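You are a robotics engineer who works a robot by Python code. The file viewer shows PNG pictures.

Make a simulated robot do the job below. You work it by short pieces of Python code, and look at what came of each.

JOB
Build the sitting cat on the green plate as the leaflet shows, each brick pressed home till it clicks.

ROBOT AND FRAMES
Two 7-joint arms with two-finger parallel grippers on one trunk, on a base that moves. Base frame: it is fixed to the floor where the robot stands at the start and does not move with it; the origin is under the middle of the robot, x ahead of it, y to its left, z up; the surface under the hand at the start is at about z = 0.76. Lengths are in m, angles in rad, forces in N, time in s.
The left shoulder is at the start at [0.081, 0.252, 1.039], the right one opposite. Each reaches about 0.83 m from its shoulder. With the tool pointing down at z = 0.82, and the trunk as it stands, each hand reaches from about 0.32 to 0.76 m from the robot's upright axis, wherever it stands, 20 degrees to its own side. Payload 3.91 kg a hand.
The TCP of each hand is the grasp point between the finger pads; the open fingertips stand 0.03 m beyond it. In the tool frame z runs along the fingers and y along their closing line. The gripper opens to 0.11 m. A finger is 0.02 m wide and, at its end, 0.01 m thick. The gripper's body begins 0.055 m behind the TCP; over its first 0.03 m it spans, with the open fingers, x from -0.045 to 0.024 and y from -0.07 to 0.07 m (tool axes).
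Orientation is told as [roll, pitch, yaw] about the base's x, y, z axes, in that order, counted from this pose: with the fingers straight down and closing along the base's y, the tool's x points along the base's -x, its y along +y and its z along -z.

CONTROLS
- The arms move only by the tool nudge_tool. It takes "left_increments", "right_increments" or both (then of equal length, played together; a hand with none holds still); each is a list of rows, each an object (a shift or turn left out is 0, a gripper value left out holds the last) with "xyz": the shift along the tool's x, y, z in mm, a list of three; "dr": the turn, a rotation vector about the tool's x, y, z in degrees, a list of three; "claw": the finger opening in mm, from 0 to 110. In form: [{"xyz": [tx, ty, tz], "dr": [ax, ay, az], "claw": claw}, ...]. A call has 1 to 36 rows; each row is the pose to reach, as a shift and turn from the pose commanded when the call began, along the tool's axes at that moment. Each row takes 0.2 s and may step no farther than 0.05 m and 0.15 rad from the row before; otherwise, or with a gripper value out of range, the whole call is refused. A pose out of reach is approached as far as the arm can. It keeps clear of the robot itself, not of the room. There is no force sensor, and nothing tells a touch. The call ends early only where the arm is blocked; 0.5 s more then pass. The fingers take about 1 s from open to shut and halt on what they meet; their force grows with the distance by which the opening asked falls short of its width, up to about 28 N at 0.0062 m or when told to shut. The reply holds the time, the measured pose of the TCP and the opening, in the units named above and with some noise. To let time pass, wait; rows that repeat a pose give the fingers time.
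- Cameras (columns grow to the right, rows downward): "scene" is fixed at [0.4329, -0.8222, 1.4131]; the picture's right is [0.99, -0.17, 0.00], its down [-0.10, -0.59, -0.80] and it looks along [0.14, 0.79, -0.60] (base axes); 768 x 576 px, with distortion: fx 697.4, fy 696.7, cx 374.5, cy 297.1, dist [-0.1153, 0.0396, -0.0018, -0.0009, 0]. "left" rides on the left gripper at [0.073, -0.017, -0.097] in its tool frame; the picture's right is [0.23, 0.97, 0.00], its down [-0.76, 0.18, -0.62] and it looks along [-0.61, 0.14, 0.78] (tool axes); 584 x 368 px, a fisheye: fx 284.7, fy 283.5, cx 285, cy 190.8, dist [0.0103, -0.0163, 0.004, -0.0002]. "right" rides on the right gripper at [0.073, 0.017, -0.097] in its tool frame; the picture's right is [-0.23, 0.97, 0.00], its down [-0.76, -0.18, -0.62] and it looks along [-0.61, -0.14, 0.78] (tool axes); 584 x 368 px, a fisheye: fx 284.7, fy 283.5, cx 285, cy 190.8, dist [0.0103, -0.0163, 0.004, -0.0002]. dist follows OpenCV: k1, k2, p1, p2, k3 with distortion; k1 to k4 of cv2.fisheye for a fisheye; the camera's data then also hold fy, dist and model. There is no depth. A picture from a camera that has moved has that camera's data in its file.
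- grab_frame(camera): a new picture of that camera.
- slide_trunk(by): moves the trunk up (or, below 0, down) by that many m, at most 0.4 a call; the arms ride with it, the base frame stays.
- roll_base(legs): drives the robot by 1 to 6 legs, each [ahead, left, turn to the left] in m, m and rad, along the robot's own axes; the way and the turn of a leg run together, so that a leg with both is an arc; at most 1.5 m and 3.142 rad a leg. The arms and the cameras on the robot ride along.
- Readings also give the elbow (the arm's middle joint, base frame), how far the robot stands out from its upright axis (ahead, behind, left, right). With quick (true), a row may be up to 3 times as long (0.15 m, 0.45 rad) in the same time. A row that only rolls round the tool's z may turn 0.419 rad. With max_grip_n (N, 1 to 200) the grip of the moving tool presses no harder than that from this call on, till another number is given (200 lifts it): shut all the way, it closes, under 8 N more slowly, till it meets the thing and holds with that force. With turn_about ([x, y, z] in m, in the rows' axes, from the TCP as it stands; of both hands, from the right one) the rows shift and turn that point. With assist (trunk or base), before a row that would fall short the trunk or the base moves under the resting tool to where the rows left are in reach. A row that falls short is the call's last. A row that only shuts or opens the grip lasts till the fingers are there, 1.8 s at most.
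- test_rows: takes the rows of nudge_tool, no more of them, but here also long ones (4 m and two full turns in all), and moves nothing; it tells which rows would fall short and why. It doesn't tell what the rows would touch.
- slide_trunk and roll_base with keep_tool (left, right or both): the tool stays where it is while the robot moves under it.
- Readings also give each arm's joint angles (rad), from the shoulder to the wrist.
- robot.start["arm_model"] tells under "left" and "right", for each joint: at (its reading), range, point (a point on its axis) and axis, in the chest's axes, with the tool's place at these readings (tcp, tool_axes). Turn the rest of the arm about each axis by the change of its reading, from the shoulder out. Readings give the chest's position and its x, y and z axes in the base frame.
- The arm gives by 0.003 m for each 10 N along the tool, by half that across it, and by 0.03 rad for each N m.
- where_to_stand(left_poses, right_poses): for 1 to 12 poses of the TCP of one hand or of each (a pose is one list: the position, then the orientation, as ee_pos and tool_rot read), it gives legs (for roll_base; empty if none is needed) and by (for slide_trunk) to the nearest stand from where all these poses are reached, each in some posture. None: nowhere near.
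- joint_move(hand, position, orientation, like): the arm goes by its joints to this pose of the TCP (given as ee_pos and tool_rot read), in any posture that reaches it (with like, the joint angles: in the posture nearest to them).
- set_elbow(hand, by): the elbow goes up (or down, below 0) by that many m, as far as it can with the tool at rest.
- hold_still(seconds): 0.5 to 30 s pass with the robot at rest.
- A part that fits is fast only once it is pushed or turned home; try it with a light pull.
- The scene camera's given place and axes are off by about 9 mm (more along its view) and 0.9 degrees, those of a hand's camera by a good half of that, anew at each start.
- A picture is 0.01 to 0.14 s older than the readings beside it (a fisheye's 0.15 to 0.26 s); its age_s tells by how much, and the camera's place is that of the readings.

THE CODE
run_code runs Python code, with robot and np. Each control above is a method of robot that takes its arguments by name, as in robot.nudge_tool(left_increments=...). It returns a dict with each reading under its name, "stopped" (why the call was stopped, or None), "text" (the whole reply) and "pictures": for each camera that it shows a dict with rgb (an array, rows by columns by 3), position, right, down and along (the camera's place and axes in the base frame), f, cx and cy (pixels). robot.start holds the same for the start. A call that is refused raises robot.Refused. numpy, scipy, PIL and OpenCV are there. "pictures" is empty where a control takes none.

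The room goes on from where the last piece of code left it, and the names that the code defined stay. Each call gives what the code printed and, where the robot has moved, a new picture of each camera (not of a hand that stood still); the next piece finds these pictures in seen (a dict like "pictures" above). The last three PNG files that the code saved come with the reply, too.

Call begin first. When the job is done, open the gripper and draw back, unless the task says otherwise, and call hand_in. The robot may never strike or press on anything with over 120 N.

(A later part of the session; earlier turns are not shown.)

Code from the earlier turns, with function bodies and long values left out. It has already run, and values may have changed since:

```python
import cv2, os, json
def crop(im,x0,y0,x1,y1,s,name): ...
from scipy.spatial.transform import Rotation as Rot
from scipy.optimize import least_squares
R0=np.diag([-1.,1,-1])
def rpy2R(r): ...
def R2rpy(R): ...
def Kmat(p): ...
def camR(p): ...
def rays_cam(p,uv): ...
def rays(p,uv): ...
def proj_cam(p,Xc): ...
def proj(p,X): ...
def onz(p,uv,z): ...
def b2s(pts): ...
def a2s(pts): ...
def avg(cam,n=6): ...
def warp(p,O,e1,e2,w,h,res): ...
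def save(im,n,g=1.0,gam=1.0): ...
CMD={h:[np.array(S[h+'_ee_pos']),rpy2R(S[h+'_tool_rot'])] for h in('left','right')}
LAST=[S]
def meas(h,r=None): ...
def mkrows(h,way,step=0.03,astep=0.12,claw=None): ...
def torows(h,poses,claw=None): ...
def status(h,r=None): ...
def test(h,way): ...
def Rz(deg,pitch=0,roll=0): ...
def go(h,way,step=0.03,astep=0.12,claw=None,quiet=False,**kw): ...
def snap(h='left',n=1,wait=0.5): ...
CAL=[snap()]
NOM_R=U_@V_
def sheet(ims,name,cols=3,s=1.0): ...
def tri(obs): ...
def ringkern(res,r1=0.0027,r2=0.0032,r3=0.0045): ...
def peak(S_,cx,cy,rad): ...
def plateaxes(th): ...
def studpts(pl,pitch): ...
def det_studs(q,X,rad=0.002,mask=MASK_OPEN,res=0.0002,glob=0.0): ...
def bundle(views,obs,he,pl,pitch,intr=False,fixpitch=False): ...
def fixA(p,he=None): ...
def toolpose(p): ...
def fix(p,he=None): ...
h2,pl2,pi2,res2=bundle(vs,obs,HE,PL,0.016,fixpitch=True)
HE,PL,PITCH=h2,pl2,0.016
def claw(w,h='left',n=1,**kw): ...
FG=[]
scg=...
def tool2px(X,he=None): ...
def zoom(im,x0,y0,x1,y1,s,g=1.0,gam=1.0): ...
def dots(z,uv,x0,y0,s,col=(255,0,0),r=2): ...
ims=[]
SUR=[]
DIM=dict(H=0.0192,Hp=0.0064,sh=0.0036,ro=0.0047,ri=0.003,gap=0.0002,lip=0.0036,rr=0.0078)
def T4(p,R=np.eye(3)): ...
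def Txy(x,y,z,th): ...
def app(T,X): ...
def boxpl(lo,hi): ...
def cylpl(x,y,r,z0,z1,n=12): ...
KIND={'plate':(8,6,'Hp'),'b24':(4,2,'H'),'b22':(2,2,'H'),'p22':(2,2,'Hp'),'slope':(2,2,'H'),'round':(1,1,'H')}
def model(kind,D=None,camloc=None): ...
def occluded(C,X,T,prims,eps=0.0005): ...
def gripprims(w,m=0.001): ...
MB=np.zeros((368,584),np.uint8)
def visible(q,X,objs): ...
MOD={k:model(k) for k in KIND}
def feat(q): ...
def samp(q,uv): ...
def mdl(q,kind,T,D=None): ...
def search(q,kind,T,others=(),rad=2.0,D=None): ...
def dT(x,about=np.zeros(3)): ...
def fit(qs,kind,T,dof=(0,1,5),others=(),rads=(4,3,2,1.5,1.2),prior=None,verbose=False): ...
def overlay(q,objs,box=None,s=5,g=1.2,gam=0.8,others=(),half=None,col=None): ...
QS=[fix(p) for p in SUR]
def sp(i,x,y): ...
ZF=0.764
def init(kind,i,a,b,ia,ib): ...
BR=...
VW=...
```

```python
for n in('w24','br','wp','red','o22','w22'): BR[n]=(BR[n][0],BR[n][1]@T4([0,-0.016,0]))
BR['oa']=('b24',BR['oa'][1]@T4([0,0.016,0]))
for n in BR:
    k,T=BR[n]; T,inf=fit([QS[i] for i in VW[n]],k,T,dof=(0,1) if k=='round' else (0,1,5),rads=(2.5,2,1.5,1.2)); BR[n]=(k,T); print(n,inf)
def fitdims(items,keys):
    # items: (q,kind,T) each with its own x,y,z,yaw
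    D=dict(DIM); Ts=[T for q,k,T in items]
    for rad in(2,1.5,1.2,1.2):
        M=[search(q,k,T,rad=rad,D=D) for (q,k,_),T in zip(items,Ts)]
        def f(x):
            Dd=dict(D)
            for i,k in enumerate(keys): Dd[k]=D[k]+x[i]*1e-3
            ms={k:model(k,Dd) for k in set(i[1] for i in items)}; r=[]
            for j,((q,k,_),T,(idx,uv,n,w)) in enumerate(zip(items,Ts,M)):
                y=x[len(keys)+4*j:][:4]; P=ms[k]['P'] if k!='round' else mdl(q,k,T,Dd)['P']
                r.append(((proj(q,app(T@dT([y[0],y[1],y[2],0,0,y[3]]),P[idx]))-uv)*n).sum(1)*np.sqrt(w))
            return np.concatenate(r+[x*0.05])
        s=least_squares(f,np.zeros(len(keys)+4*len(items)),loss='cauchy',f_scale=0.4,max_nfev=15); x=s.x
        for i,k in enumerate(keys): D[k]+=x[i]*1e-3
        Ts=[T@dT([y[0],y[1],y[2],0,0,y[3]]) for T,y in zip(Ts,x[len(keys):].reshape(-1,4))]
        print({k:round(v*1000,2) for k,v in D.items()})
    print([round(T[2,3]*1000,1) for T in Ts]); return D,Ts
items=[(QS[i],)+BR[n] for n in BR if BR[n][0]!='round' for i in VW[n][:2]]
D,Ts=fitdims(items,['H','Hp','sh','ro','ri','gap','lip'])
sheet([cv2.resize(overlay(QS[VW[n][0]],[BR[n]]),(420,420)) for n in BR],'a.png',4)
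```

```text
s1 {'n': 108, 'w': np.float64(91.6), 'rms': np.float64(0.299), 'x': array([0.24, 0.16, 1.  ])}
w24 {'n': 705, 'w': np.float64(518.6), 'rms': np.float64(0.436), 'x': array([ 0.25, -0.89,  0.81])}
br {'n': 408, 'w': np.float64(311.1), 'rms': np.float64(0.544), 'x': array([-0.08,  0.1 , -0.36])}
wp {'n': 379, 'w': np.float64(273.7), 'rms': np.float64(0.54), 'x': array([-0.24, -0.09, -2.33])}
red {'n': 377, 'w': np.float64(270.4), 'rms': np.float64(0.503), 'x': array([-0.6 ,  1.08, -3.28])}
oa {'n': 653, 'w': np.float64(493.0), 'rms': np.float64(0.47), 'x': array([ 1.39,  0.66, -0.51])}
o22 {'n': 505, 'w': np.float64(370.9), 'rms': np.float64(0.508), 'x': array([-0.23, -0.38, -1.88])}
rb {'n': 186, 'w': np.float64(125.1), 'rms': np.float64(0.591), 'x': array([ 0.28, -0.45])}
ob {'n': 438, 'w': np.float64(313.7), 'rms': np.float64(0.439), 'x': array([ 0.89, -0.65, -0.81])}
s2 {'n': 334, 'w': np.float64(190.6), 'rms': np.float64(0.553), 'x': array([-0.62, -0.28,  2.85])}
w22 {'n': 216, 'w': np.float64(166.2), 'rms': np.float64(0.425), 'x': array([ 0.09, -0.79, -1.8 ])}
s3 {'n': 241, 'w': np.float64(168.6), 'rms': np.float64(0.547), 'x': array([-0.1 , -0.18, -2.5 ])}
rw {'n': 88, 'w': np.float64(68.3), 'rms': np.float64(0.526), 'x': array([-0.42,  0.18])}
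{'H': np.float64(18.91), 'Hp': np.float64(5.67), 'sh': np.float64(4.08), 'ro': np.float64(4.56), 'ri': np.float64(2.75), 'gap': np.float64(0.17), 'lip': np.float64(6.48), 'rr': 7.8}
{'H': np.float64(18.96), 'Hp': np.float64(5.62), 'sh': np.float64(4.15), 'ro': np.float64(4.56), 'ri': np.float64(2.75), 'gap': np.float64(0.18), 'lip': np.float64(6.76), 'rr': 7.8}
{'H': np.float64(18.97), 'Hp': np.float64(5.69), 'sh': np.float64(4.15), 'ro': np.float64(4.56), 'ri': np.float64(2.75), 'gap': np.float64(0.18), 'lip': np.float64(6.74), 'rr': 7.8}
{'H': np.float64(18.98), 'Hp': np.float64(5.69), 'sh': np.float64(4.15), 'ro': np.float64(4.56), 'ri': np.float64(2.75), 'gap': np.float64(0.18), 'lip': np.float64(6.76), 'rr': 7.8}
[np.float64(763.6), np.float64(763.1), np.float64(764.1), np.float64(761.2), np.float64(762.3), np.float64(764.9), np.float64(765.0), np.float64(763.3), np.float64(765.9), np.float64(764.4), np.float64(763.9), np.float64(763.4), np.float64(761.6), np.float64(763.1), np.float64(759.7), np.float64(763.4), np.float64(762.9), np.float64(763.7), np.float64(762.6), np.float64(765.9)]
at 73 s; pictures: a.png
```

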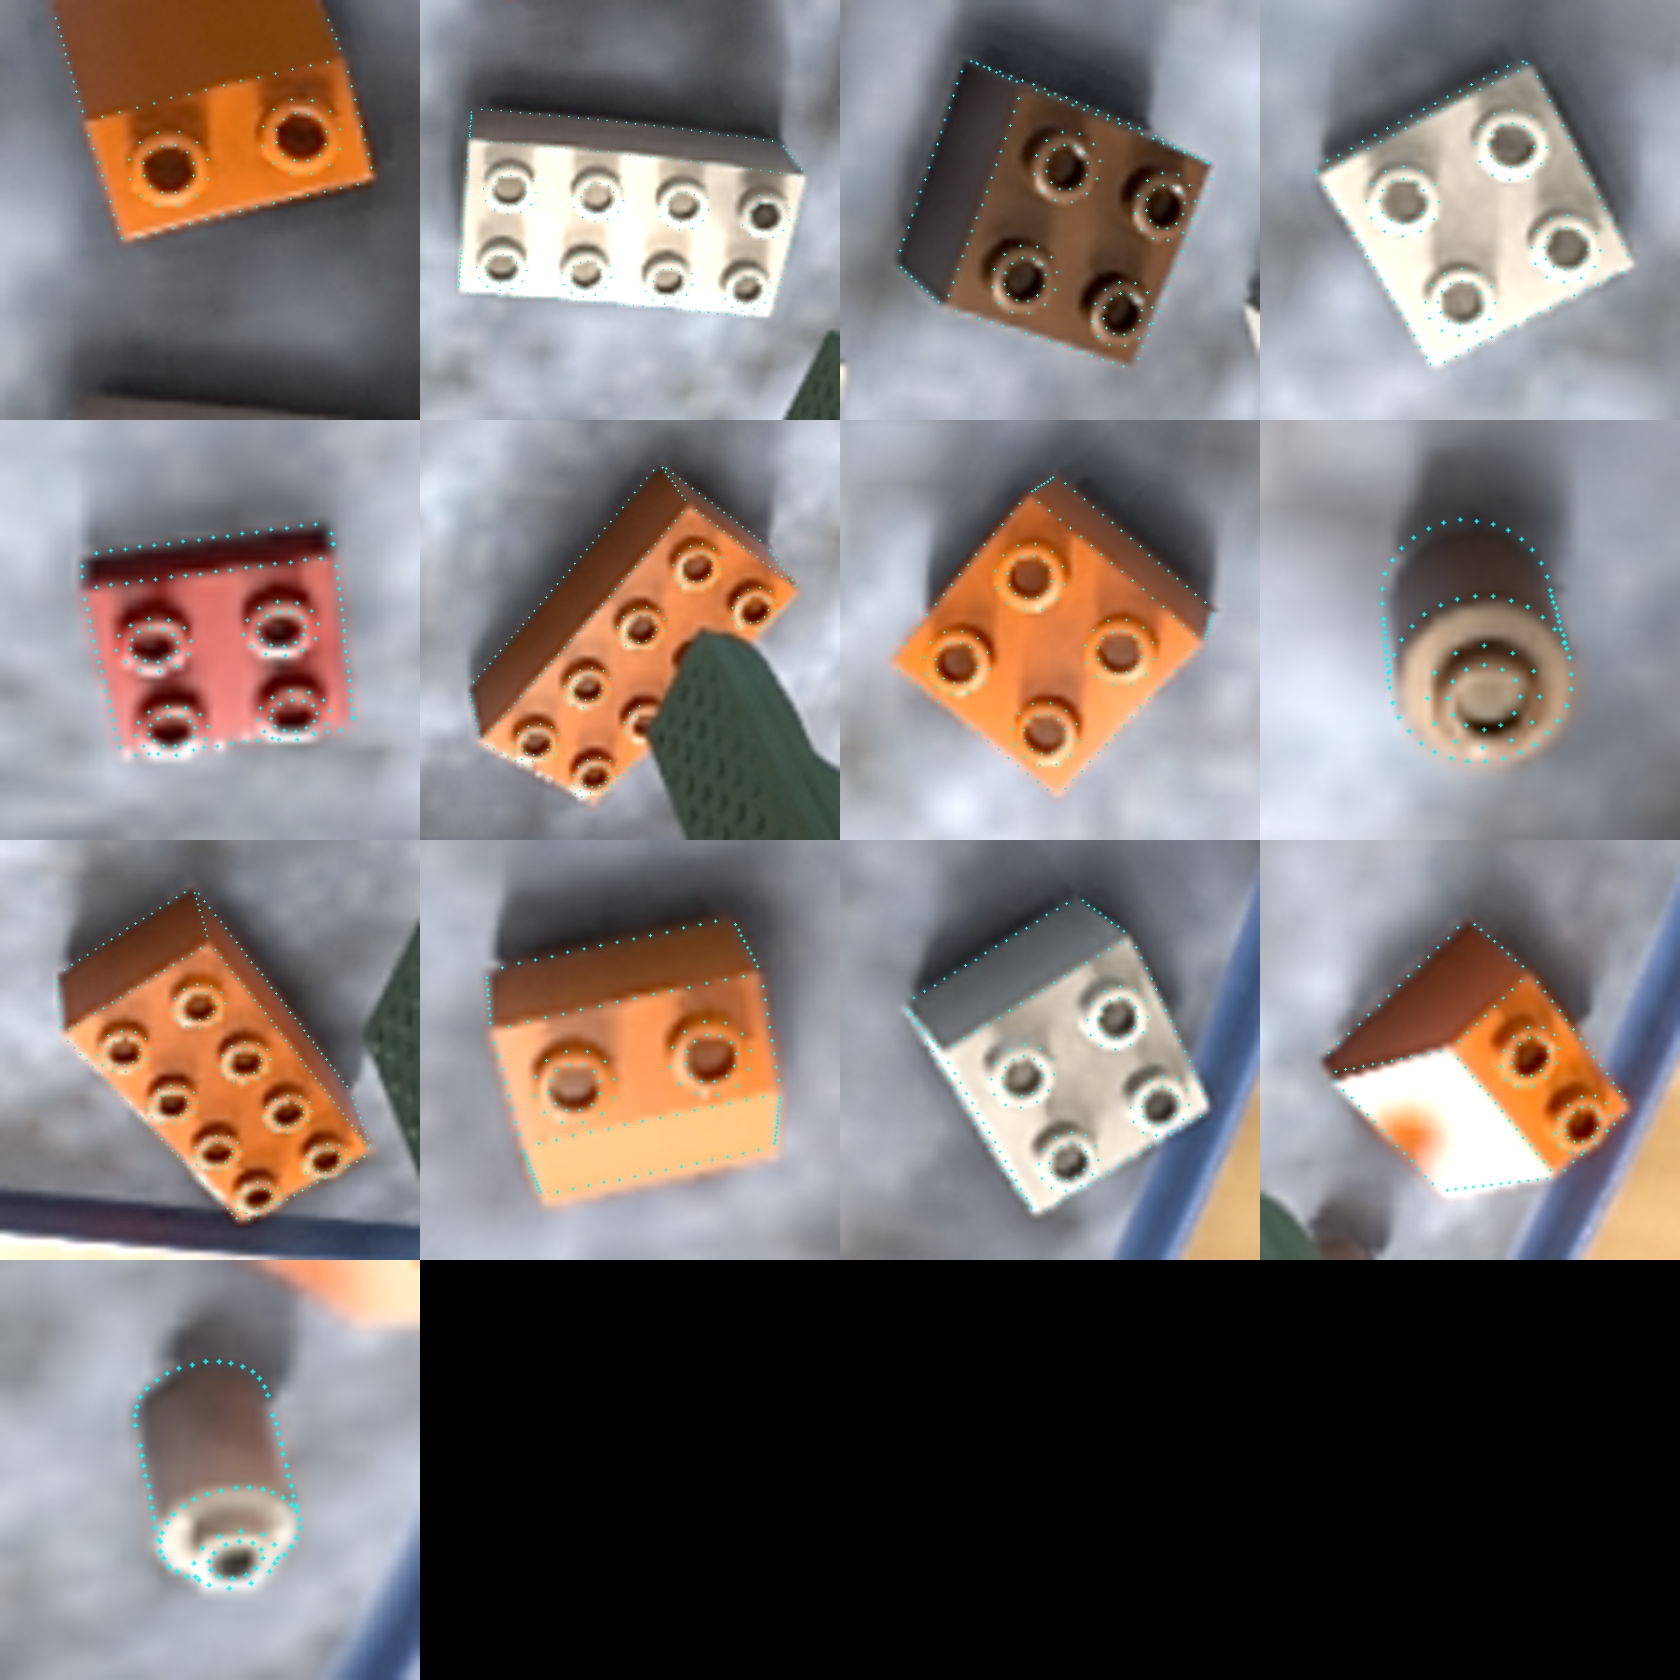

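```python
DIM.update(sh=0.0042,ro=0.0046,ri=0.00275,lip=0.0066,Hp=0.0062,rr=0.0076)
MOD={k:model(k) for k in KIND}
# plate frame: x=u (toward -y), y=v (toward +x)
TP=Txy(PL[0],PL[1],PL[2]-DIM['Hp']-DIM['sh'],PL[3]-np.pi/2)
items=[]
for v in [CAL[i] for i in(1,4,5,12,13,14,17,18)]:
    q=fix(v); T,inf=fit([q],'plate',TP,dof=(0,1,2,5),rads=(4,3,2,1.5,1.2)); items.append((q,'plate',T)); print(inf)
D,Ts=fitdims(items,['Hp','sh','ro','ri','gap'])
ZF=0.7635
for n in BR:
    k,T=BR[n]; T=T.copy(); T[2,3]=ZF; T,inf=fit([QS[i] for i in VW[n]],k,T,dof=(0,1) if k=='round' else (0,1,5),rads=(2.5,2,1.5,1.2)); BR[n]=(k,T)
    print(n,T[:3,3],round(np.degrees(np.arctan2(T[1,0],T[0,0])),1))
rim=np.r_[onz(QS[0],[sp(0,333,100),sp(0,330,450)],0.772),onz(QS[1],[sp(1,1110,520)],0.772),onz(QS[4],[sp(4,878,1372),sp(4,700,1310),sp(4,770,1700),sp(4,645,1920)],0.772)]
print(rim)
```

```text
{'n': 1094, 'w': np.float64(291.6), 'rms': np.float64(0.552), 'x': array([ 0.75,  0.05, -0.43,  0.09])}
{'n': 1149, 'w': np.float64(822.3), 'rms': np.float64(0.349), 'x': array([ 0.16, -0.61, -0.4 ,  0.05])}
{'n': 1414, 'w': np.float64(1019.0), 'rms': np.float64(0.345), 'x': array([-0.33, -0.03,  0.05, -0.04])}
{'n': 1274, 'w': np.float64(959.6), 'rms': np.float64(0.402), 'x': array([ 0.53,  0.61,  0.25, -0.12])}
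{'n': 1302, 'w': np.float64(931.4), 'rms': np.float64(0.385), 'x': array([ 0.05, -0.34, -0.02,  0.03])}
{'n': 1444, 'w': np.float64(1035.8), 'rms': np.float64(0.345), 'x': array([-0.04,  0.32, -0.15,  0.07])}
{'n': 1362, 'w': np.float64(1010.6), 'rms': np.float64(0.356), 'x': array([ 0.45,  0.41, -0.59, -0.07])}
{'n': 1269, 'w': np.float64(965.7), 'rms': np.float64(0.387), 'x': array([-0.29, -0.23, -0.34, -0.13])}
{'H': 19.2, 'Hp': np.float64(5.16), 'sh': np.float64(4.68), 'ro': np.float64(4.56), 'ri': np.float64(2.85), 'gap': np.float64(0.21), 'lip': 6.6, 'rr': 7.6}
{'H': 19.2, 'Hp': np.float64(5.26), 'sh': np.float64(3.99), 'ro': np.float64(4.53), 'ri': np.float64(2.92), 'gap': np.float64(0.12), 'lip': 6.6, 'rr': 7.6}
{'H': 19.2, 'Hp': np.float64(5.22), 'sh': np.float64(3.8), 'ro': np.float64(4.48), 'ri': np.float64(2.92), 'gap': np.float64(0.09), 'lip': 6.6, 'rr': 7.6}
{'H': 19.2, 'Hp': np.float64(5.23), 'sh': np.float64(3.7), 'ro': np.float64(4.43), 'ri': np.float64(2.92), 'gap': np.float64(0.1), 'lip': 6.6, 'rr': 7.6}
[np.float64(759.9), np.float64(760.3), np.float64(760.7), np.float64(760.9), np.float64(760.4), np.float64(760.2), np.float64(759.6), np.float64(760.1)]
s1 [ 0.4702 -0.0095  0.7635] 40.2
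w24 [0.5237 0.0288 0.7635] 109.1
br [0.466  0.0725 0.7635] 103.0
wp [0.4533 0.1382 0.7635] 150.1
red [0.6153 0.0593 0.7635] 123.2
oa [0.5823 0.1396 0.7635] -8.3
o22 [0.485  0.2087 0.7635] 73.9
rb [0.4871 0.2685 0.7635] 0.0
ob [0.5317 0.3267 0.7635] 66.9
s2 [0.4087 0.2911 0.7635] -137.2
w22 [0.3662 0.3358 0.7635] 156.5
s3 [0.449  0.3663 0.7635] 170.6
rw [0.4909 0.3753 0.7635] 0.0
[[ 0.498  -0.0391  0.772 ]
 [ 0.5986 -0.0045  0.772 ]
 [ 0.6959  0.0295  0.772 ]
 [ 0.2922  0.3384  0.772 ]
 [ 0.3137  0.2849  0.772 ]
 [ 0.3975  0.3827  0.772 ]
 [ 0.51    0.4184  0.772 ]]
at 73 s; pictures: none, as the robot has not moved
```

```python
DIM.update(sh=0.004,ri=0.00285,ro=0.00455,gap=0.00015,Hp=0.006)
MOD={k:model(k) for k in KIND}
TP=Txy(PL[0],PL[1],PL[2]-DIM['Hp']-DIM['sh'],PL[3]-np.pi/2)
inv=np.linalg.inv
def hd(T): return np.degrees(np.arctan2(T[1,0],T[0,0]))
def HF(q): return T4(q['Pt'],q['Rt']@R0)       # hand frame as seen in picture q
def HC(): return T4(CMD['left'][0],CMD['left'][1]@R0)
def goH(T,**kw):
    Ts=T if isinstance(T,list) else [T]
    return go('left',[(t[:3,3].copy(),t[:3,:3]@R0) for t in Ts],**kw)
def vec(T): return np.r_[T[:3,3]*1000,np.degrees(Rot.from_matrix(T[:3,:3]).as_rotvec())].round(2)
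def look(n=1): return fix(snap(n=n))
def up(T,dz): return T4([0,0,dz])@T
def grasp_pose(n,flip,d,dx):
    k,T=BR[n]; return T@Txy(dx,0,0.03+d,np.radians(flip))
def refit(n,q,rads=(4,3,2,1.5,1.2)):
    k,T=BR[n]; T,inf=fit([q],k,T,dof=(0,1) if k=='round' else (0,1,5),rads=rads,others=[BR[m] for m in BR if m!=n]); BR[n]=(k,T); print(n,inf); return T
def correct(q,Hdes,dz=0,**kw):
    # move so that the hand, seen at HF(q), gets to Hdes (+dz)
    Hn=up(Hdes,dz)@inv(HF(q))@HC(); return goH(Hn,**kw)
JOB={}
def approach(n,flip=0,d=0.008,dx=0.0,w=48,zt=0.90):
    JOB.clear(); JOB.update(n=n,flip=flip,d=d,dx=dx,w=w)
    G=grasp_pose(n,flip,d,dx); H=HC(); z=max(zt,H[2,3])
    A=G.copy();A[2,3]=z; B=H.copy();B[2,3]=z
    way=[B]
    y0,y1=hd(H),hd(G)
    y0=(y0+230)%360-230; y1=(y1+230)%360-230
    if abs(y1-y0)>120: way.append(Txy(*(A[:3,3]+B[:3,3])/2,np.radians((y0+y1)/2)))
    goH(way+[A,up(G,0.028)],claw=w,step=0.035)
    q=look(); refit(n,q); print('hand vs grasp',vec(inv(grasp_pose(n,flip,d,dx))@HF(q))); return q
def descend(q):
    n=JOB['n']; a=(n,JOB['flip'],JOB['d'],JOB['dx'])
    correct(q,grasp_pose(*a),dz=0.014,step=0.01,quiet=True); correct(q0:=look(),grasp_pose(*a),dz=0.0,step=0.005)
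    q=look(); refit(n,q,rads=(2.5,2,1.5,1.2)); print('hand vs grasp',vec(inv(grasp_pose(*a))@HF(q))); return q
q=approach('oa')
save(overlay(q,[BR['oa']],half=90),'a.png')
```

```text
left t 75.5 pos [0.5838 0.1393 0.8292] rot [ 0.001  0.001 -0.143] w 0.0479 err mm [ 1.5 -0.3 -0.3] deg [0.06 0.05 0.08] stop None
oa {'n': 323, 'w': np.float64(259.6), 'rms': np.float64(0.359), 'x': array([-0.02, -0.38, -0.07])}
hand vs grasp [ 1.29 -0.42 27.58 -0.01 -0.02  0.03]
at 76 s; pictures: scene, left, a.png
```

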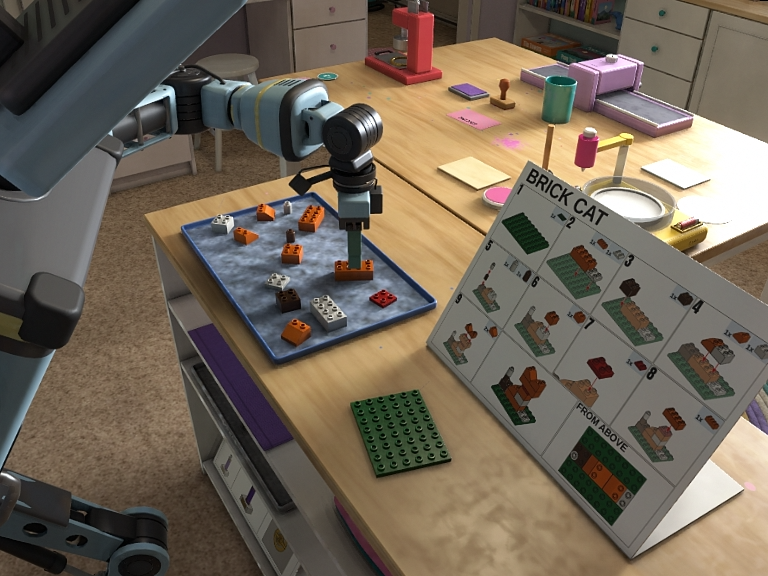

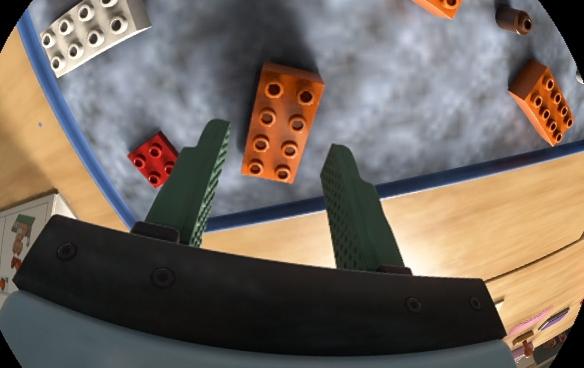

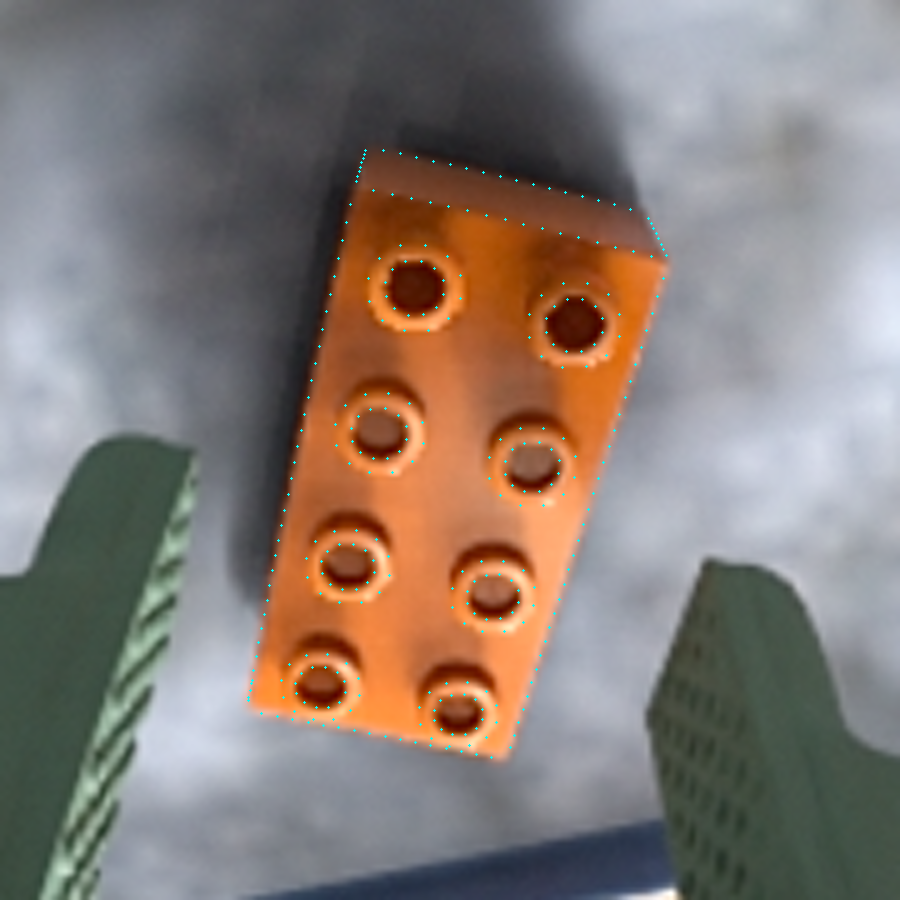

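```python
def held_fit(q,B,kind,dof=(0,1,2,3,4,5),prior=(3,3,1.5,1,1.5,2),rads=(3,2,1.5,1.2),others=()):
    T,inf=fit([q],kind,HF(q)@B,dof=dof,prior=prior,rads=rads,others=others); return inv(HF(q))@T,inf
def grip(q,lift=0.07,**kw):
    n=JOB['n'];k,T=BR[n]; B=inv(HF(q))@T; print('before',vec(B))
    print('width',claw(0,**kw)); 
    q1=look(); B[1,3]=0
    dof=(0,1,2,3,4) if k=='round' else (0,1,2,3,4,5)
    B1,inf=held_fit(q1,B,k,dof); print('shut',vec(B1),inf)
    goH([up(HC(),0.006)],step=0.003,quiet=True); goH([up(HC(),lift)],step=0.02)
    q2=look(n=2); B2,inf=held_fit(q2,B1,k,dof); print('lifted',vec(B2),inf,q2['w'])
    JOB.update(B=B2,kind=k,B0=B); return q2
q=descend(q)
q=grip(q)
save(overlay(q,[(JOB['kind'],HF(q)@JOB['B'])],half=90),'a.png')
```

```text
left t 78.2 pos [0.5822 0.1398 0.8025] rot [ 0.001 -0.001 -0.143] w 0.0479 err mm [0.6 0.1 0.9] deg [ 0.05 -0.1   0.18] stop None
oa {'n': 321, 'w': np.float64(263.6), 'rms': np.float64(0.34), 'x': array([ 0.12, -0.04,  0.32])}
hand vs grasp [-0.44  0.11  0.42 -0.01 -0.01 -0.11]
before [  0.43  -0.11 -38.42   0.01   0.01   0.11]
width 0.0304
shut [  0.57   0.32 -38.41  -0.59  -0.23   0.3 ] {'n': 286, 'w': np.float64(223.1), 'rms': np.float64(0.336), 'x': array([ 0.06,  0.52,  0.01, -1.05, -0.43,  0.34])}
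left t 81.7 pos [0.5818 0.1391 0.8773] rot [-0.001 -0.001 -0.143] w 0.0304 err mm [ 0.2 -0.6 -0.3] deg [-0.07 -0.09  0.18] stop None
lifted [  0.77   0.34 -38.74  -0.66  -0.38   0.03] {'n': 287, 'w': np.float64(217.7), 'rms': np.float64(0.399), 'x': array([ 0.15,  0.04, -0.34, -0.12, -0.26, -0.47])} 0.0304
at 82 s; pictures: scene, left, a.png
```

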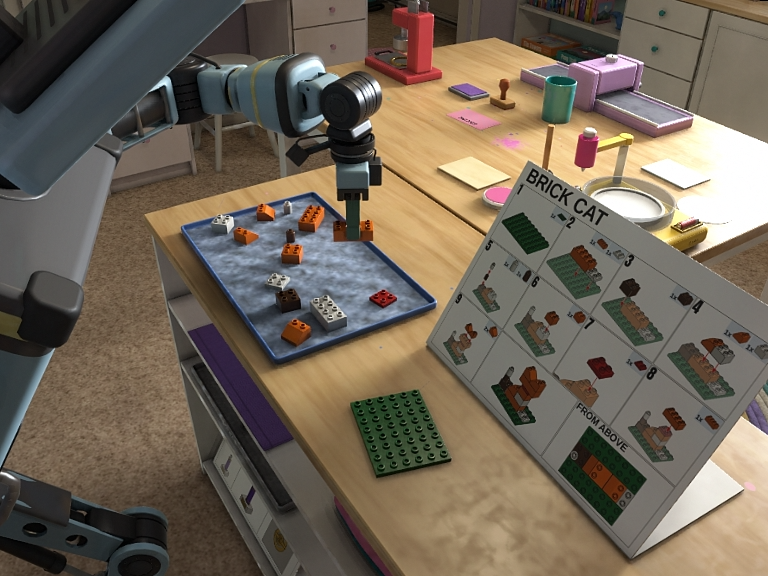

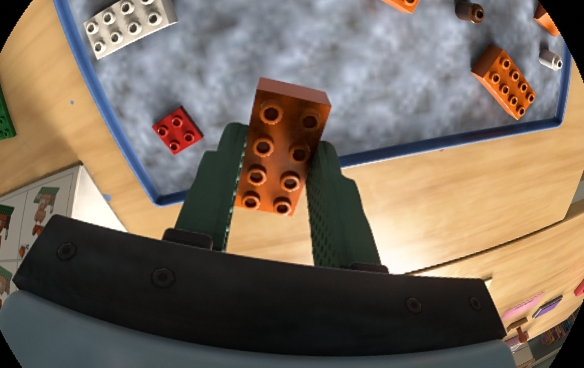

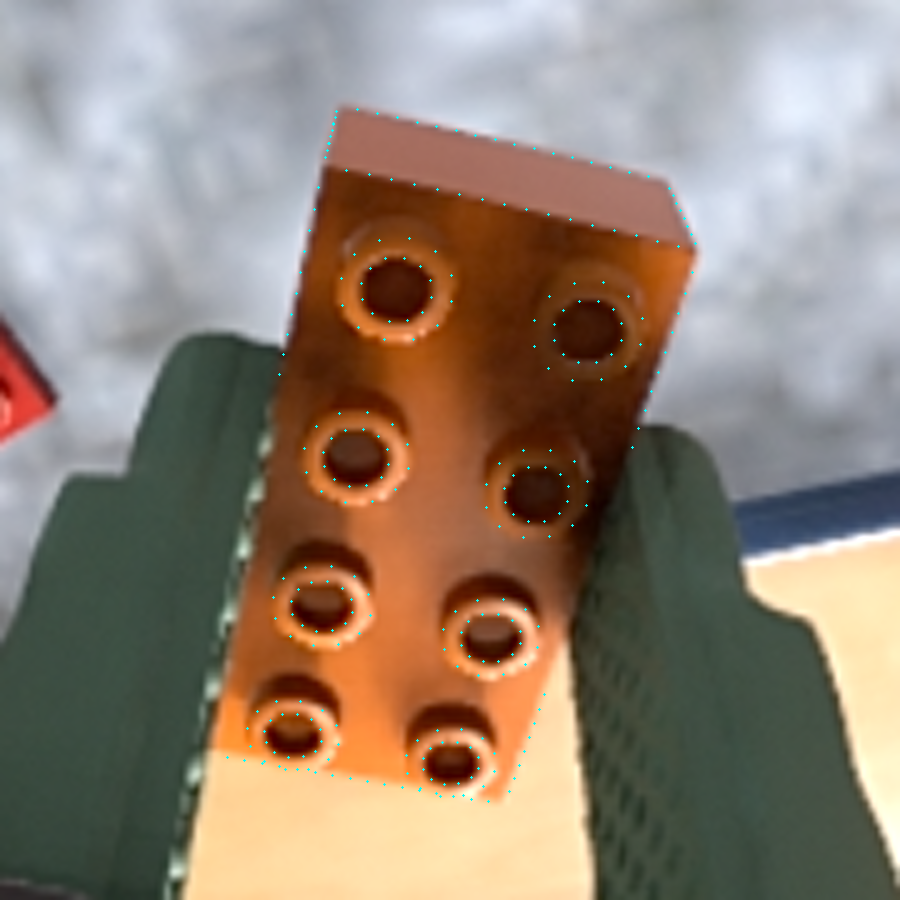

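```python
ASM={'plate':('plate',np.eye(4))}
def slot(u,v,z,rot=0): return Txy((u-3.5)*0.016,(v-2.5)*0.016,DIM['Hp']+z,np.radians(rot))
def fitasm(qs,T,parts=None,dof=(0,1,2,3,4,5),prior=(20,20,3,0.6,0.6,10),others=(),rads=(4,3,2,1.5,1.2),wts=None):
    parts=parts or list(ASM); dof=list(dof); T0=T.copy(); x=np.zeros(len(dof)); pr=np.array(prior,float)[dof]
    def mk(x):
        y=np.zeros(6);y[dof]=x; return T0@dT(y,np.array([0,0,0.01]))
    for rad in rads:
        T=mk(x); M=[]
        for q in qs:
            for n in parts:
                k,Tr=ASM[n]; oth=[(ASM[m][0],T@ASM[m][1]) for m in ASM if m!=n and m!='plate']+list(others)
                idx,uv,nn,w=search(q,k,T@Tr,oth,rad)
                if len(idx): M.append((q,app(Tr,mdl(q,k,T@Tr)['P'][idx]),uv,nn,w*(wts or {}).get(n,1)))
        def f(x):
            T=mk(x)
            return np.concatenate([((proj(q,app(T,P))-uv)*n).sum(1)*np.sqrt(w) for q,P,uv,n,w in M]+[x/pr*0.4])
        s=least_squares(f,x,loss='cauchy',f_scale=max(0.35,rad/4)); x=s.x
    W=np.concatenate([m[-1] for m in M]); r=s.fun[:len(W)]
    return mk(x),dict(n=len(W),rms=float(round(np.sqrt((r**2).sum()/W.sum()),3)),x=x.round(2))
def world(T): return [(k,T@Tr) for k,Tr in ASM.values()]
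def measure(q=None,rads=(4,3,2,1.5,1.2),upd=True,n=1):
    global TP
    q=q or look(n); k=JOB['kind']
    T0=Txy(TP[0,3],TP[1,3],0.7602,np.radians(hd(TP)))
    T,inf=fitasm([q],T0,others=[(k,HF(q)@JOB['B'])],rads=rads)
    dof=(0,1,2,3,4) if k=='round' else (0,1,2,3,4,5)
    B,inf2=held_fit(q,JOB['B'],k,dof,prior=(3,1,0.3,0.2,0.5,1),rads=(2,1.5,1.2),others=world(T)[1:])
    TP=T; q['TP']=T; q['B']=B
    e=inv(T@JOB['slot'])@HF(q)@B; q['e']=e
    print('plate',vec(T)[:3],round(hd(T),2),inf,'| held',vec(B),float(inf2['rms']),'\n   brick vs slot',vec(e))
    return q
def show(q,name='a.png',half=110,s=4):
    objs=world(q['TP']); cols=[(0,255,255)]*len(objs)
    if 'B' in q: objs=objs+[(JOB['kind'],HF(q)@q['B'])]; cols+=[(255,255,0)]
    z=overlay(q,objs,box=(285-half,10,285+half,10+2*half),s=s,col=cols); save(z,name)
def align(q,dz,du=0,dv=0,tilt=False,**kw):
    # bring the held brick to slot + offset (plate axes)
    Td=q['TP']@T4([du,dv,dz])@JOB['slot']; Hd=Td@inv(q['B'])
    if not tilt:
        # keep the hand square to the plate, match the brick's foot
        Rh=q['TP'][:3,:3]@Rot.from_euler('z',np.radians(hd(inv(q['TP'])@Hd) if JOB['kind']!='round' else JOB.get('hyaw',0))).as_matrix()
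        Hd=T4(Td[:3,3]-Rh@q['B'][:3,3],Rh)
    return correct(q,Hd,**kw)
def carry(sl,dz=0.025,zt=None):
    JOB['slot']=sl; G=Txy(TP[0,3],TP[1,3],0.7602,np.radians(hd(TP)))@sl@inv(Txy(*JOB['B'][:3,3],0)); H=HC()
    if JOB['kind']=='round': G=Txy(*G[:3,3],np.radians(hd(TP)+JOB.get('hyaw',0)))
    top=max([0.7602+Tr[2,3]+MOD[k]['H'] for k,Tr in ASM.values()])
    z=zt or max(0.88,top+0.085,G[2,3]+dz+0.02)
    A=G.copy();A[2,3]=z; B=H.copy();B[2,3]=z; way=[B]
    y0,y1=(hd(H)+230)%360-230,(hd(G)+230)%360-230
    if abs(y1-y0)>120: way.append(Txy(*(A[:3,3]+B[:3,3])/2,np.radians((y0+y1)/2)))
    goH(way+[A],step=0.03,quiet=True); goH([up(G,dz)],step=0.015)
JOB['B']=Txy(0.0006,0.0002,-0.0385,0)
carry(slot(3.5,2.5,0))
q=measure(); show(q)
```

```text
left t 86.5 pos [ 0.5817 -0.2194  0.829 ] rot [ 0.002 -0.002 -1.479] w 0.0304 err mm [ 1.1  0.7 -0.7] deg [-0.1  -0.12  0.2 ] stop None
plate [ 580.72 -220.66  758.68] -85.03 {'n': 689, 'rms': 0.365, 'x': array([-0.07,  0.02, -1.52, -1.05, -0.07, -0.14])} | held [  0.12   0.23 -38.06  -0.61  -0.05  -0.11] 0.403 
   brick vs slot [-0.75  0.46 25.75  0.25 -0.09  0.14]
at 87 s; pictures: scene, left, a.png
```

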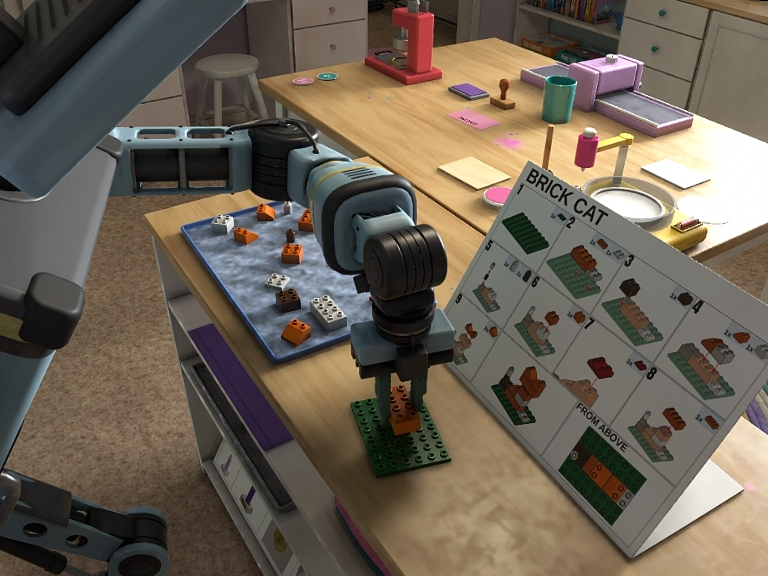

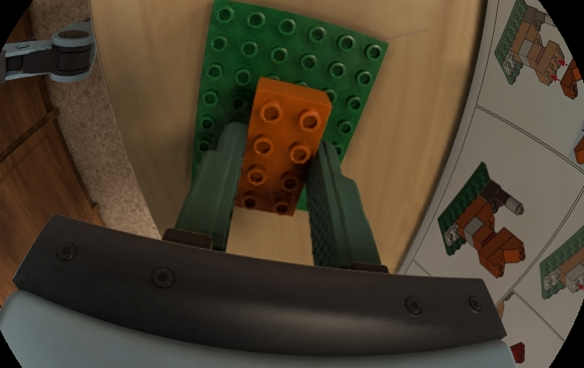

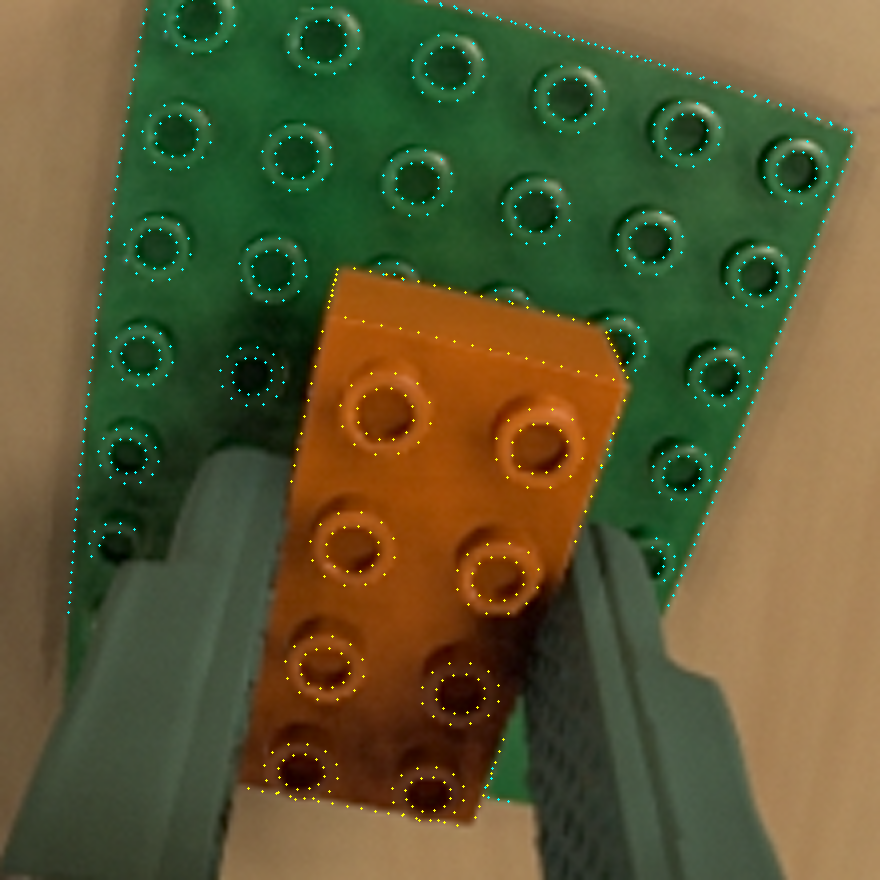

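```python
def align(q,dz,du=0,dv=0,step=0.004,**kw):
    Td=q['TP']@T4([du,dv,dz])@JOB['slot']; Hd=Td@inv(q['B'])
    yaw=hd(Hd) if JOB['kind']!='round' else hd(q['TP'])+JOB.get('hyaw',0)
    Rh=Rot.from_euler('z',np.radians(yaw)).as_matrix()
    Hd=T4(Td[:3,3]-Rh@q['B'][:3,3],Rh)
    return correct(q,Hd,step=step,**kw)
align(q,0.011); q=measure(rads=(2.5,1.5,1.2))
align(q,0.0065); q=measure(rads=(2.5,1.5,1.2))
align(q,0.006); q=measure(rads=(2.5,1.5,1.2)); show(q)
```

```text
left t 88.0 pos [ 0.5805 -0.2201  0.8145] rot [ 0.    -0.001 -1.484] w 0.0304 err mm [ 0.3  0.9 -0.5] deg [-0.12 -0.27  0.05] stop None
plate [ 580.7  -220.71  759.45] -85.0 {'n': 745, 'rms': 0.4, 'x': array([ 0.05,  0.08, -0.75, -0.97, -0.05,  0.04])} | held [  0.13   0.44 -37.85  -0.06  -0.26   0.04] 0.359 
   brick vs slot [-0.3  -0.26 11.8   0.44 -0.28 -0.02]
left t 89.2 pos [ 0.5797 -0.2214  0.8094] rot [-0.002 -0.001 -1.484] w 0.0304 err mm [-0.7 -0.1 -0.3] deg [-0.17 -0.11  0.04] stop None
plate [ 580.18 -220.29  759.6 ] -84.99 {'n': 763, 'rms': 0.402, 'x': array([-0.47, -0.4 , -0.6 , -0.89, -0.04,  0.02])} | held [  0.14   0.46 -37.92  -0.03  -0.2    0.04] 0.351 
   brick vs slot [ 0.33 -0.37  5.87  0.41 -0.19 -0.04]
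left t 90.1 pos [ 0.5817 -0.2204  0.8095] rot [-0.002 -0.001 -1.484] w 0.0304 err mm [ 1.   0.5 -0.3] deg [-0.18 -0.03  0.  ] stop None
plate [ 580.35 -220.58  759.26] -85.04 {'n': 764, 'rms': 0.403, 'x': array([ 0.29,  0.24, -0.94, -0.87, -0.08, -0.09])} | held [  0.12   0.45 -37.91  -0.02  -0.19   0.03] 0.358 
   brick vs slot [ 0.42  0.69  5.98  0.42 -0.14 -0.02]
at 91 s; pictures: scene, left, a.png
```

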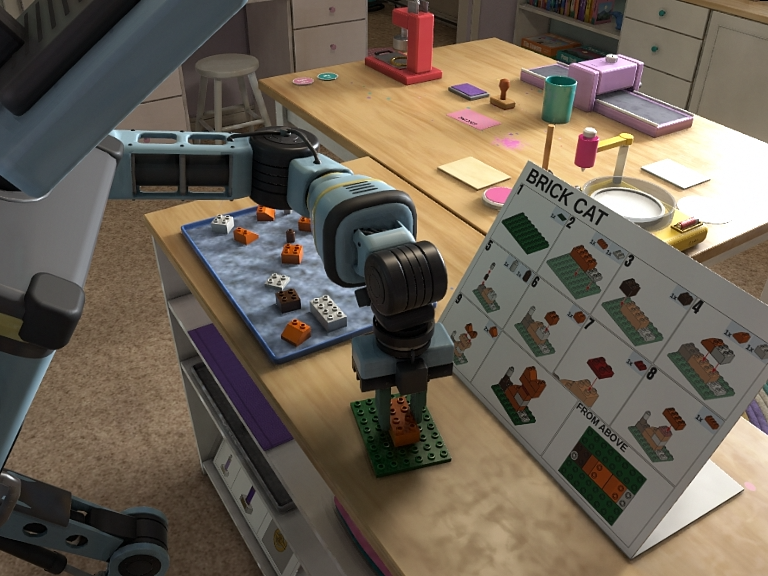

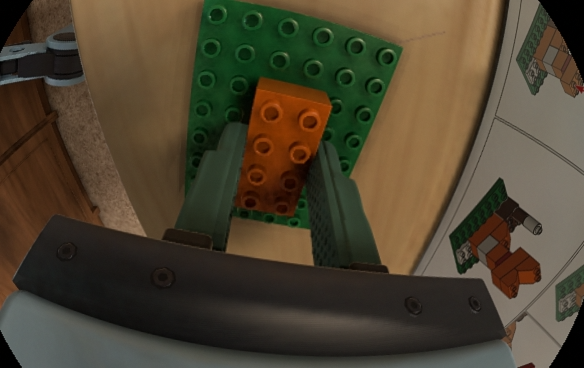

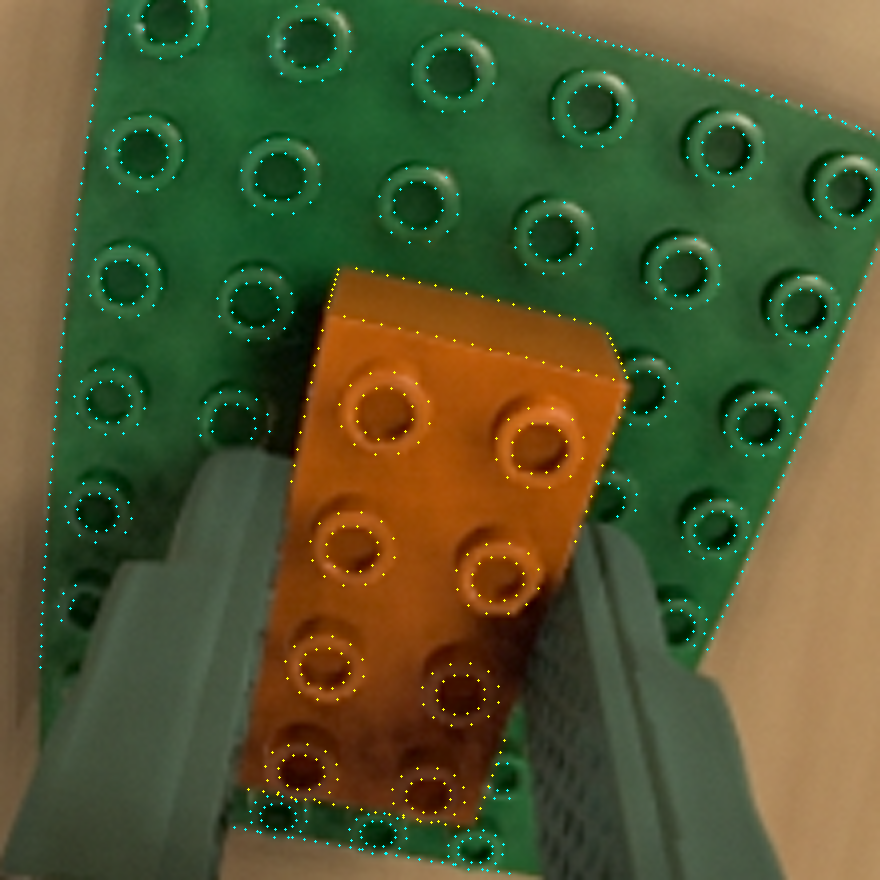

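```python
import io,contextlib
def mq(**kw):
    with contextlib.redirect_stdout(io.StringIO()): return measure(rads=(2.5,1.5,1.2),**kw)
Hs=HC()
for dz in(0,0,0.0005,0.001,0.002,0.004,0.004,0.002,0.001,0.0):
    goH([up(Hs,dz)],quiet=True); q=mq(); print(dz,vec(q['e']),((q['P']-CMD['left'][0])*1000).round(1),q['q'])
```

```text
0 [ 0.52  0.64  5.97  0.37 -0.21 -0.01] [ 0.9  0.4 -0.3] [2.014, 0.168, -1.538, 1.482, 1.44, -1.569, -0.173]
0 [ 0.54  0.66  5.92  0.42 -0.23 -0.02] [ 0.9  0.4 -0.3] [2.014, 0.168, -1.538, 1.482, 1.44, -1.569, -0.173]
0.0005 [ 0.5   0.64  6.96  0.35 -0.22 -0.07] [-0.1 -1.3  0.2] [2.016, 0.168, -1.538, 1.482, 1.44, -1.571, -0.173]
0.001 [ 0.49  0.66  6.94  0.33 -0.26 -0.05] [-0.1 -1.3 -0.4] [2.016, 0.168, -1.538, 1.482, 1.44, -1.571, -0.173]
0.002 [ 0.02  1.47  8.13 -1.3  -0.83 -0.49] [ 1.4  0.  -0.3] [2.018, 0.168, -1.536, 1.482, 1.442, -1.573, -0.173]
0.004 [ 0.41  0.72 10.05  0.47 -0.24  0.01] [ 0.4 -0.8 -0.4] [2.019, 0.168, -1.534, 1.484, 1.443, -1.576, -0.171]
0.004 [ 0.45  0.68  9.98  0.53 -0.23 -0.01] [ 0.3 -0.8 -0.4] [2.019, 0.168, -1.534, 1.482, 1.443, -1.576, -0.171]
0.002 [ 0.5   0.62  8.33  0.43 -0.22 -0.06] [2.4 0.1 0. ] [2.018, 0.168, -1.534, 1.482, 1.442, -1.573, -0.173]
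0.001 [ 0.52  0.65  7.3   0.46 -0.23 -0.03] [1.  0.1 0.1] [2.016, 0.168, -1.536, 1.482, 1.44, -1.573, -0.173]
0.0 [ 0.52  0.7   6.23  0.39 -0.25 -0.01] [ 0.5 -0.3  0.5] [2.014, 0.168, -1.536, 1.48, 1.438, -1.571, -0.173]
at 100 s; pictures: scene
```

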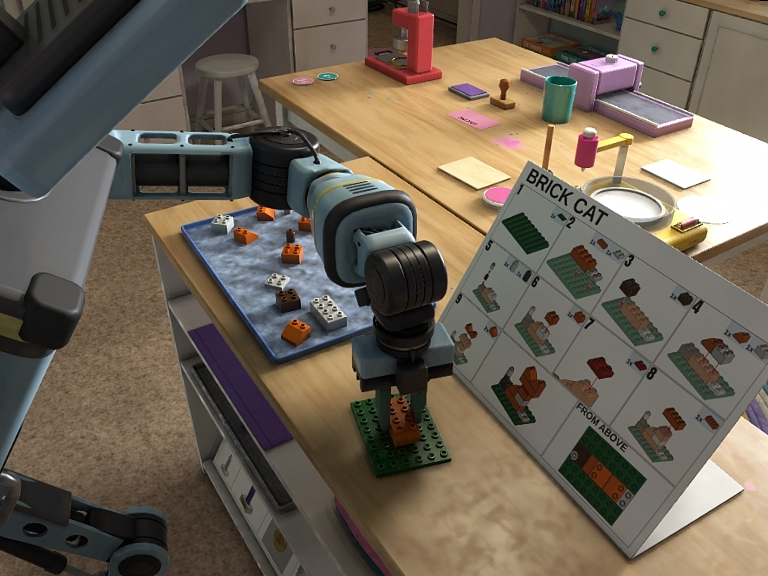

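```python
cposes=[([0.545,-0.155,0.87],Rz(0)),([0.555,-0.155,0.82],Rz(0)),([0.545,-0.155,0.94],Rz(0,12)),([0.55,-0.17,0.86],Rz(-45)),([0.545,-0.18,0.82],Rz(-85)),([0.545,-0.155,0.87],Rz(-85)),([0.545,-0.19,0.93],Rz(-85)),([0.53,-0.17,0.85],Rz(-120)),([0.55,-0.14,0.87],Rz(45)),([0.545,-0.13,0.82],Rz(95)),([0.545,-0.155,0.89],Rz(95)),([0.575,-0.21,0.87],Rz(95)),([0.575,-0.21,0.825],Rz(95)),([0.58,-0.21,0.85],Rz(50)),([0.58,-0.225,0.83],Rz(5)),([0.58,-0.225,0.87],Rz(5,18)),([0.565,-0.225,0.86],Rz(5,-14)),([0.58,-0.24,0.85],Rz(-50)),([0.578,-0.235,0.83],Rz(-85))]
for p,(a,b) in zip(CAL,cposes): p['cP']=np.array(a);p['cR']=b
toolpose_r=toolpose
def toolpose(p): return (p['cP'],p['cR']) if 'cP' in p else toolpose_r(p)
def calib(vs,he,T,intr=0):
    he=dict(he)
    def un(x):
        h=dict(he); h['t']=he['t']+x[:3]*1e-3; h['R']=he['R']@Rot.from_rotvec(x[3:6]*1e-2).as_matrix()
        if intr: h['f']=he['f']+x[12];h['fy']=he['fy']+x[13];h['cx']=he['cx']+x[14];h['cy']=he['cy']+x[15]
        return h,T@dT(x[6:12])
    def f(x,split=False):
        h,T_=un(x); r=[((proj(fix(v,h),app(T_,P))-uv)*n).sum(1)*np.sqrt(w) for v,(P,uv,n,w) in zip(vs,MS)]
        return r if split else np.concatenate(r+[x*1e-3])
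    s=least_squares(f,np.zeros(16),loss='soft_l1',f_scale=0.5); return un(s.x)+(f(s.x,True),)
vs=CAL[2:]; MS=[]; TS=[]
Tp0=Txy(PL[0],PL[1],0.7600,PL[3]-np.pi/2)
for v in vs:
    q=fix(v); T,inf=fit([q],'plate',Tp0,dof=range(6),prior=[9,9,9,3,3,3],rads=(3,2,1.5,1.2,1.2)); idx,uv,n,w=search(q,'plate',T,rad=1.2); MS.append((MOD['plate']['P'][idx],uv,n,w)); TS.append(T)
    print(vec(inv(Tp0)@T),float(inf['rms']))
for intr in(0,1):
    h,T,rs=calib(vs,HE,Tp0,intr); print(h['t'],np.degrees(Rot.from_matrix(NOM_R.T@h['R']).as_rotvec()),[h[k] for k in('f','fy','cx','cy')],vec(inv(Tp0)@T),[round(float(np.sqrt((r**2).sum()/m[3].sum())),2) for r,m in zip(rs,MS)])
    if intr==0: HEc=h
```

```text
[-0.19 -0.53  0.17 -0.44 -0.17 -0.02] 0.348
[ 0.17 -0.74 -0.76 -0.52 -0.03  0.13] 0.372
[-0.11 -0.4  -0.59 -0.58  0.1  -0.1 ] 0.345
[-0.28 -0.57 -0.39 -0.8   0.21 -0.17] 0.356
[-0.27 -0.81 -0.55 -1.26  0.2  -0.22] 0.351
[ 0.25  0.6   0.39 -0.12  0.16  0.01] 0.303
[ 0.04 -0.43  0.3  -0.13 -0.47  0.07] 0.277
[ 0.4  -0.2   2.4  -0.47 -2.37  0.34] 0.385
[ 0.47 -0.56  0.7   0.34 -1.28  0.26] 0.336
[ 0.11 -0.07 -0.5   0.25 -0.37  0.26] 0.333
[ 0.88 -1.06 -0.37  0.37 -0.48  0.17] 0.365
[ 0.2  -0.9  -0.64 -0.05 -0.33  0.04] 0.372
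[-0.15 -0.78 -0.03 -0.23 -0.15 -0.05] 0.346
[-1.13 -0.3  -0.42 -0.5  -0.41 -0.05] 0.384
[-0.76 -0.48 -0.33 -0.26 -0.03 -0.08] 0.323
[-0.15 -0.41  0.03 -0.69 -0.12  0.05] 0.305
[-0.47 -0.1   0.16 -0.69 -0.07  0.12] 0.345
[ 0.067  -0.0142 -0.0908] [ 0.5043  0.8858 -0.1132] [284.7, 283.5, 285.0, 190.8] [ 0.06 -0.41 -0.5  -0.25  0.04  0.03] [0.37, 0.64, 0.53, 0.46, 0.46, 0.97, 0.48, 0.78, 0.43, 0.68, 0.89, 0.51, 0.38, 0.99, 0.71, 0.39, 0.43]
[ 0.0664 -0.0142 -0.09  ] [ 0.0415 -0.1457 -0.3019] [np.float64(283.5293993288599), np.float64(281.8118608039488), np.float64(279.5953547672127), np.float64(193.00278057094826)] [ 0.08 -0.42 -0.6  -0.27 -0.05  0.07] [0.41, 0.58, 0.51, 0.41, 0.5, 0.89, 0.38, 0.81, 0.44, 0.69, 0.81, 0.52, 0.39, 1.0, 0.72, 0.4, 0.41]
at 100 s; pictures: none, as the robot has not moved
```

```python
HE_old=dict(HE)
# rotate camera about hand x axis through the fingertips (+0.5 deg in hand frame)
Rh_=Rot.from_euler('x',np.radians(0.5)).as_matrix(); Rt_=R0@Rh_@R0; piv=np.array([0,0,0.03])
HE=dict(HE_old); HE['t']=piv+Rt_@(HE_old['t']-piv)+np.array([0,-0.0002,0]); HE['R']=Rt_@HE_old['R']
def look(n=1,cmd=True):
    p=snap(n=n)
    if cmd: p['cP'],p['cR']=CMD['left'][0].copy(),CMD['left'][1].copy()
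    return fix(p)
def flat(T): return Txy(*T[:3,3],np.radians(hd(T)))
def measure(q=None,rads=(4,3,2,1.5,1.2),n=1,held=True,Bprior=(3,1,0.3,0.15,0.4,1),pr=(20,20,3,0.25,0.25,10),T0=None):
    global TP
    q=q or look(n)
    T0=flat(TP) if T0 is None else T0
    oth=[(JOB['kind'],HF(q)@JOB['B'])] if held else []
    T,inf=fitasm([q],T0,others=oth,rads=rads,prior=pr)
    TP=T; q['TP']=T
    s='plate %s hd %.2f tilt %s rms %.2f n %d'%(vec(T)[:3],hd(T),vec(inv(flat(T))@T)[3:5],inf['rms'],inf['n'])
    if held:
        k=JOB['kind']; dof=(0,1,2,3,4) if k=='round' else (0,1,2,3,4,5)
        B,inf2=held_fit(q,JOB['B'],k,dof,prior=Bprior,rads=(2,1.5,1.2),others=world(T)[1:]); q['B']=B
        e=inv(T@JOB['slot'])@HF(q)@B; q['e']=e
        s+=' | held %s %.2f\n   brick vs slot %s'%(vec(B),inf2['rms'],vec(e))
    print(s); return q
def align(q,dz,du=0,dv=0,step=0.004,bounce=0.003):
    Td=q['TP']@T4([du,dv,dz])@JOB['slot']; Hd=Td@inv(q['B'])
    yaw=hd(Hd) if JOB['kind']!='round' else hd(q['TP'])+JOB.get('hyaw',0)
    Rh=Rot.from_euler('z',np.radians(yaw)).as_matrix()
    Hd=T4(Td[:3,3]-Rh@q['B'][:3,3],Rh)
    way=[Hd]
    if bounce and Hd[2,3]+bounce>HC()[2,3]: way=[up(Hd,bounce),Hd]
    return goH(way,step=step,quiet=True)
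JOB['B']=Txy(0.0003,0.0,-0.0381,0)
goH([flat(up(HC(),0.004)),flat(HC())],quiet=True)
q=measure()
for i in range(2):
    align(q,0.006); q=measure(rads=(2.5,1.5,1.2))
```

```text
plate [ 580.2  -221.15  759.97] hd -84.99 tilt [ 0.05 -0.06] rms 0.39 n 760 | held [  0.14   0.17 -37.93   0.04  -0.2   -0.1 ] 0.37
   brick vs slot [-0.01  0.68  5.88 -0.01 -0.15 -0.14]
plate [ 580.51 -221.34  759.44] hd -84.81 tilt [ 0.06 -0.01] rms 0.39 n 769 | held [  0.1    0.14 -37.85   0.02  -0.19  -0.12] 0.37
   brick vs slot [-0.28 -0.32  6.61 -0.04 -0.18 -0.19]
plate [ 581.04 -220.52  759.93] hd -84.61 tilt [ 0.03 -0.01] rms 0.39 n 771 | held [  0.13   0.19 -37.91   0.04  -0.21  -0.04] 0.37
   brick vs slot [ 0.8  -0.55  5.45  0.   -0.21 -0.12]
at 103 s; pictures: scene
```

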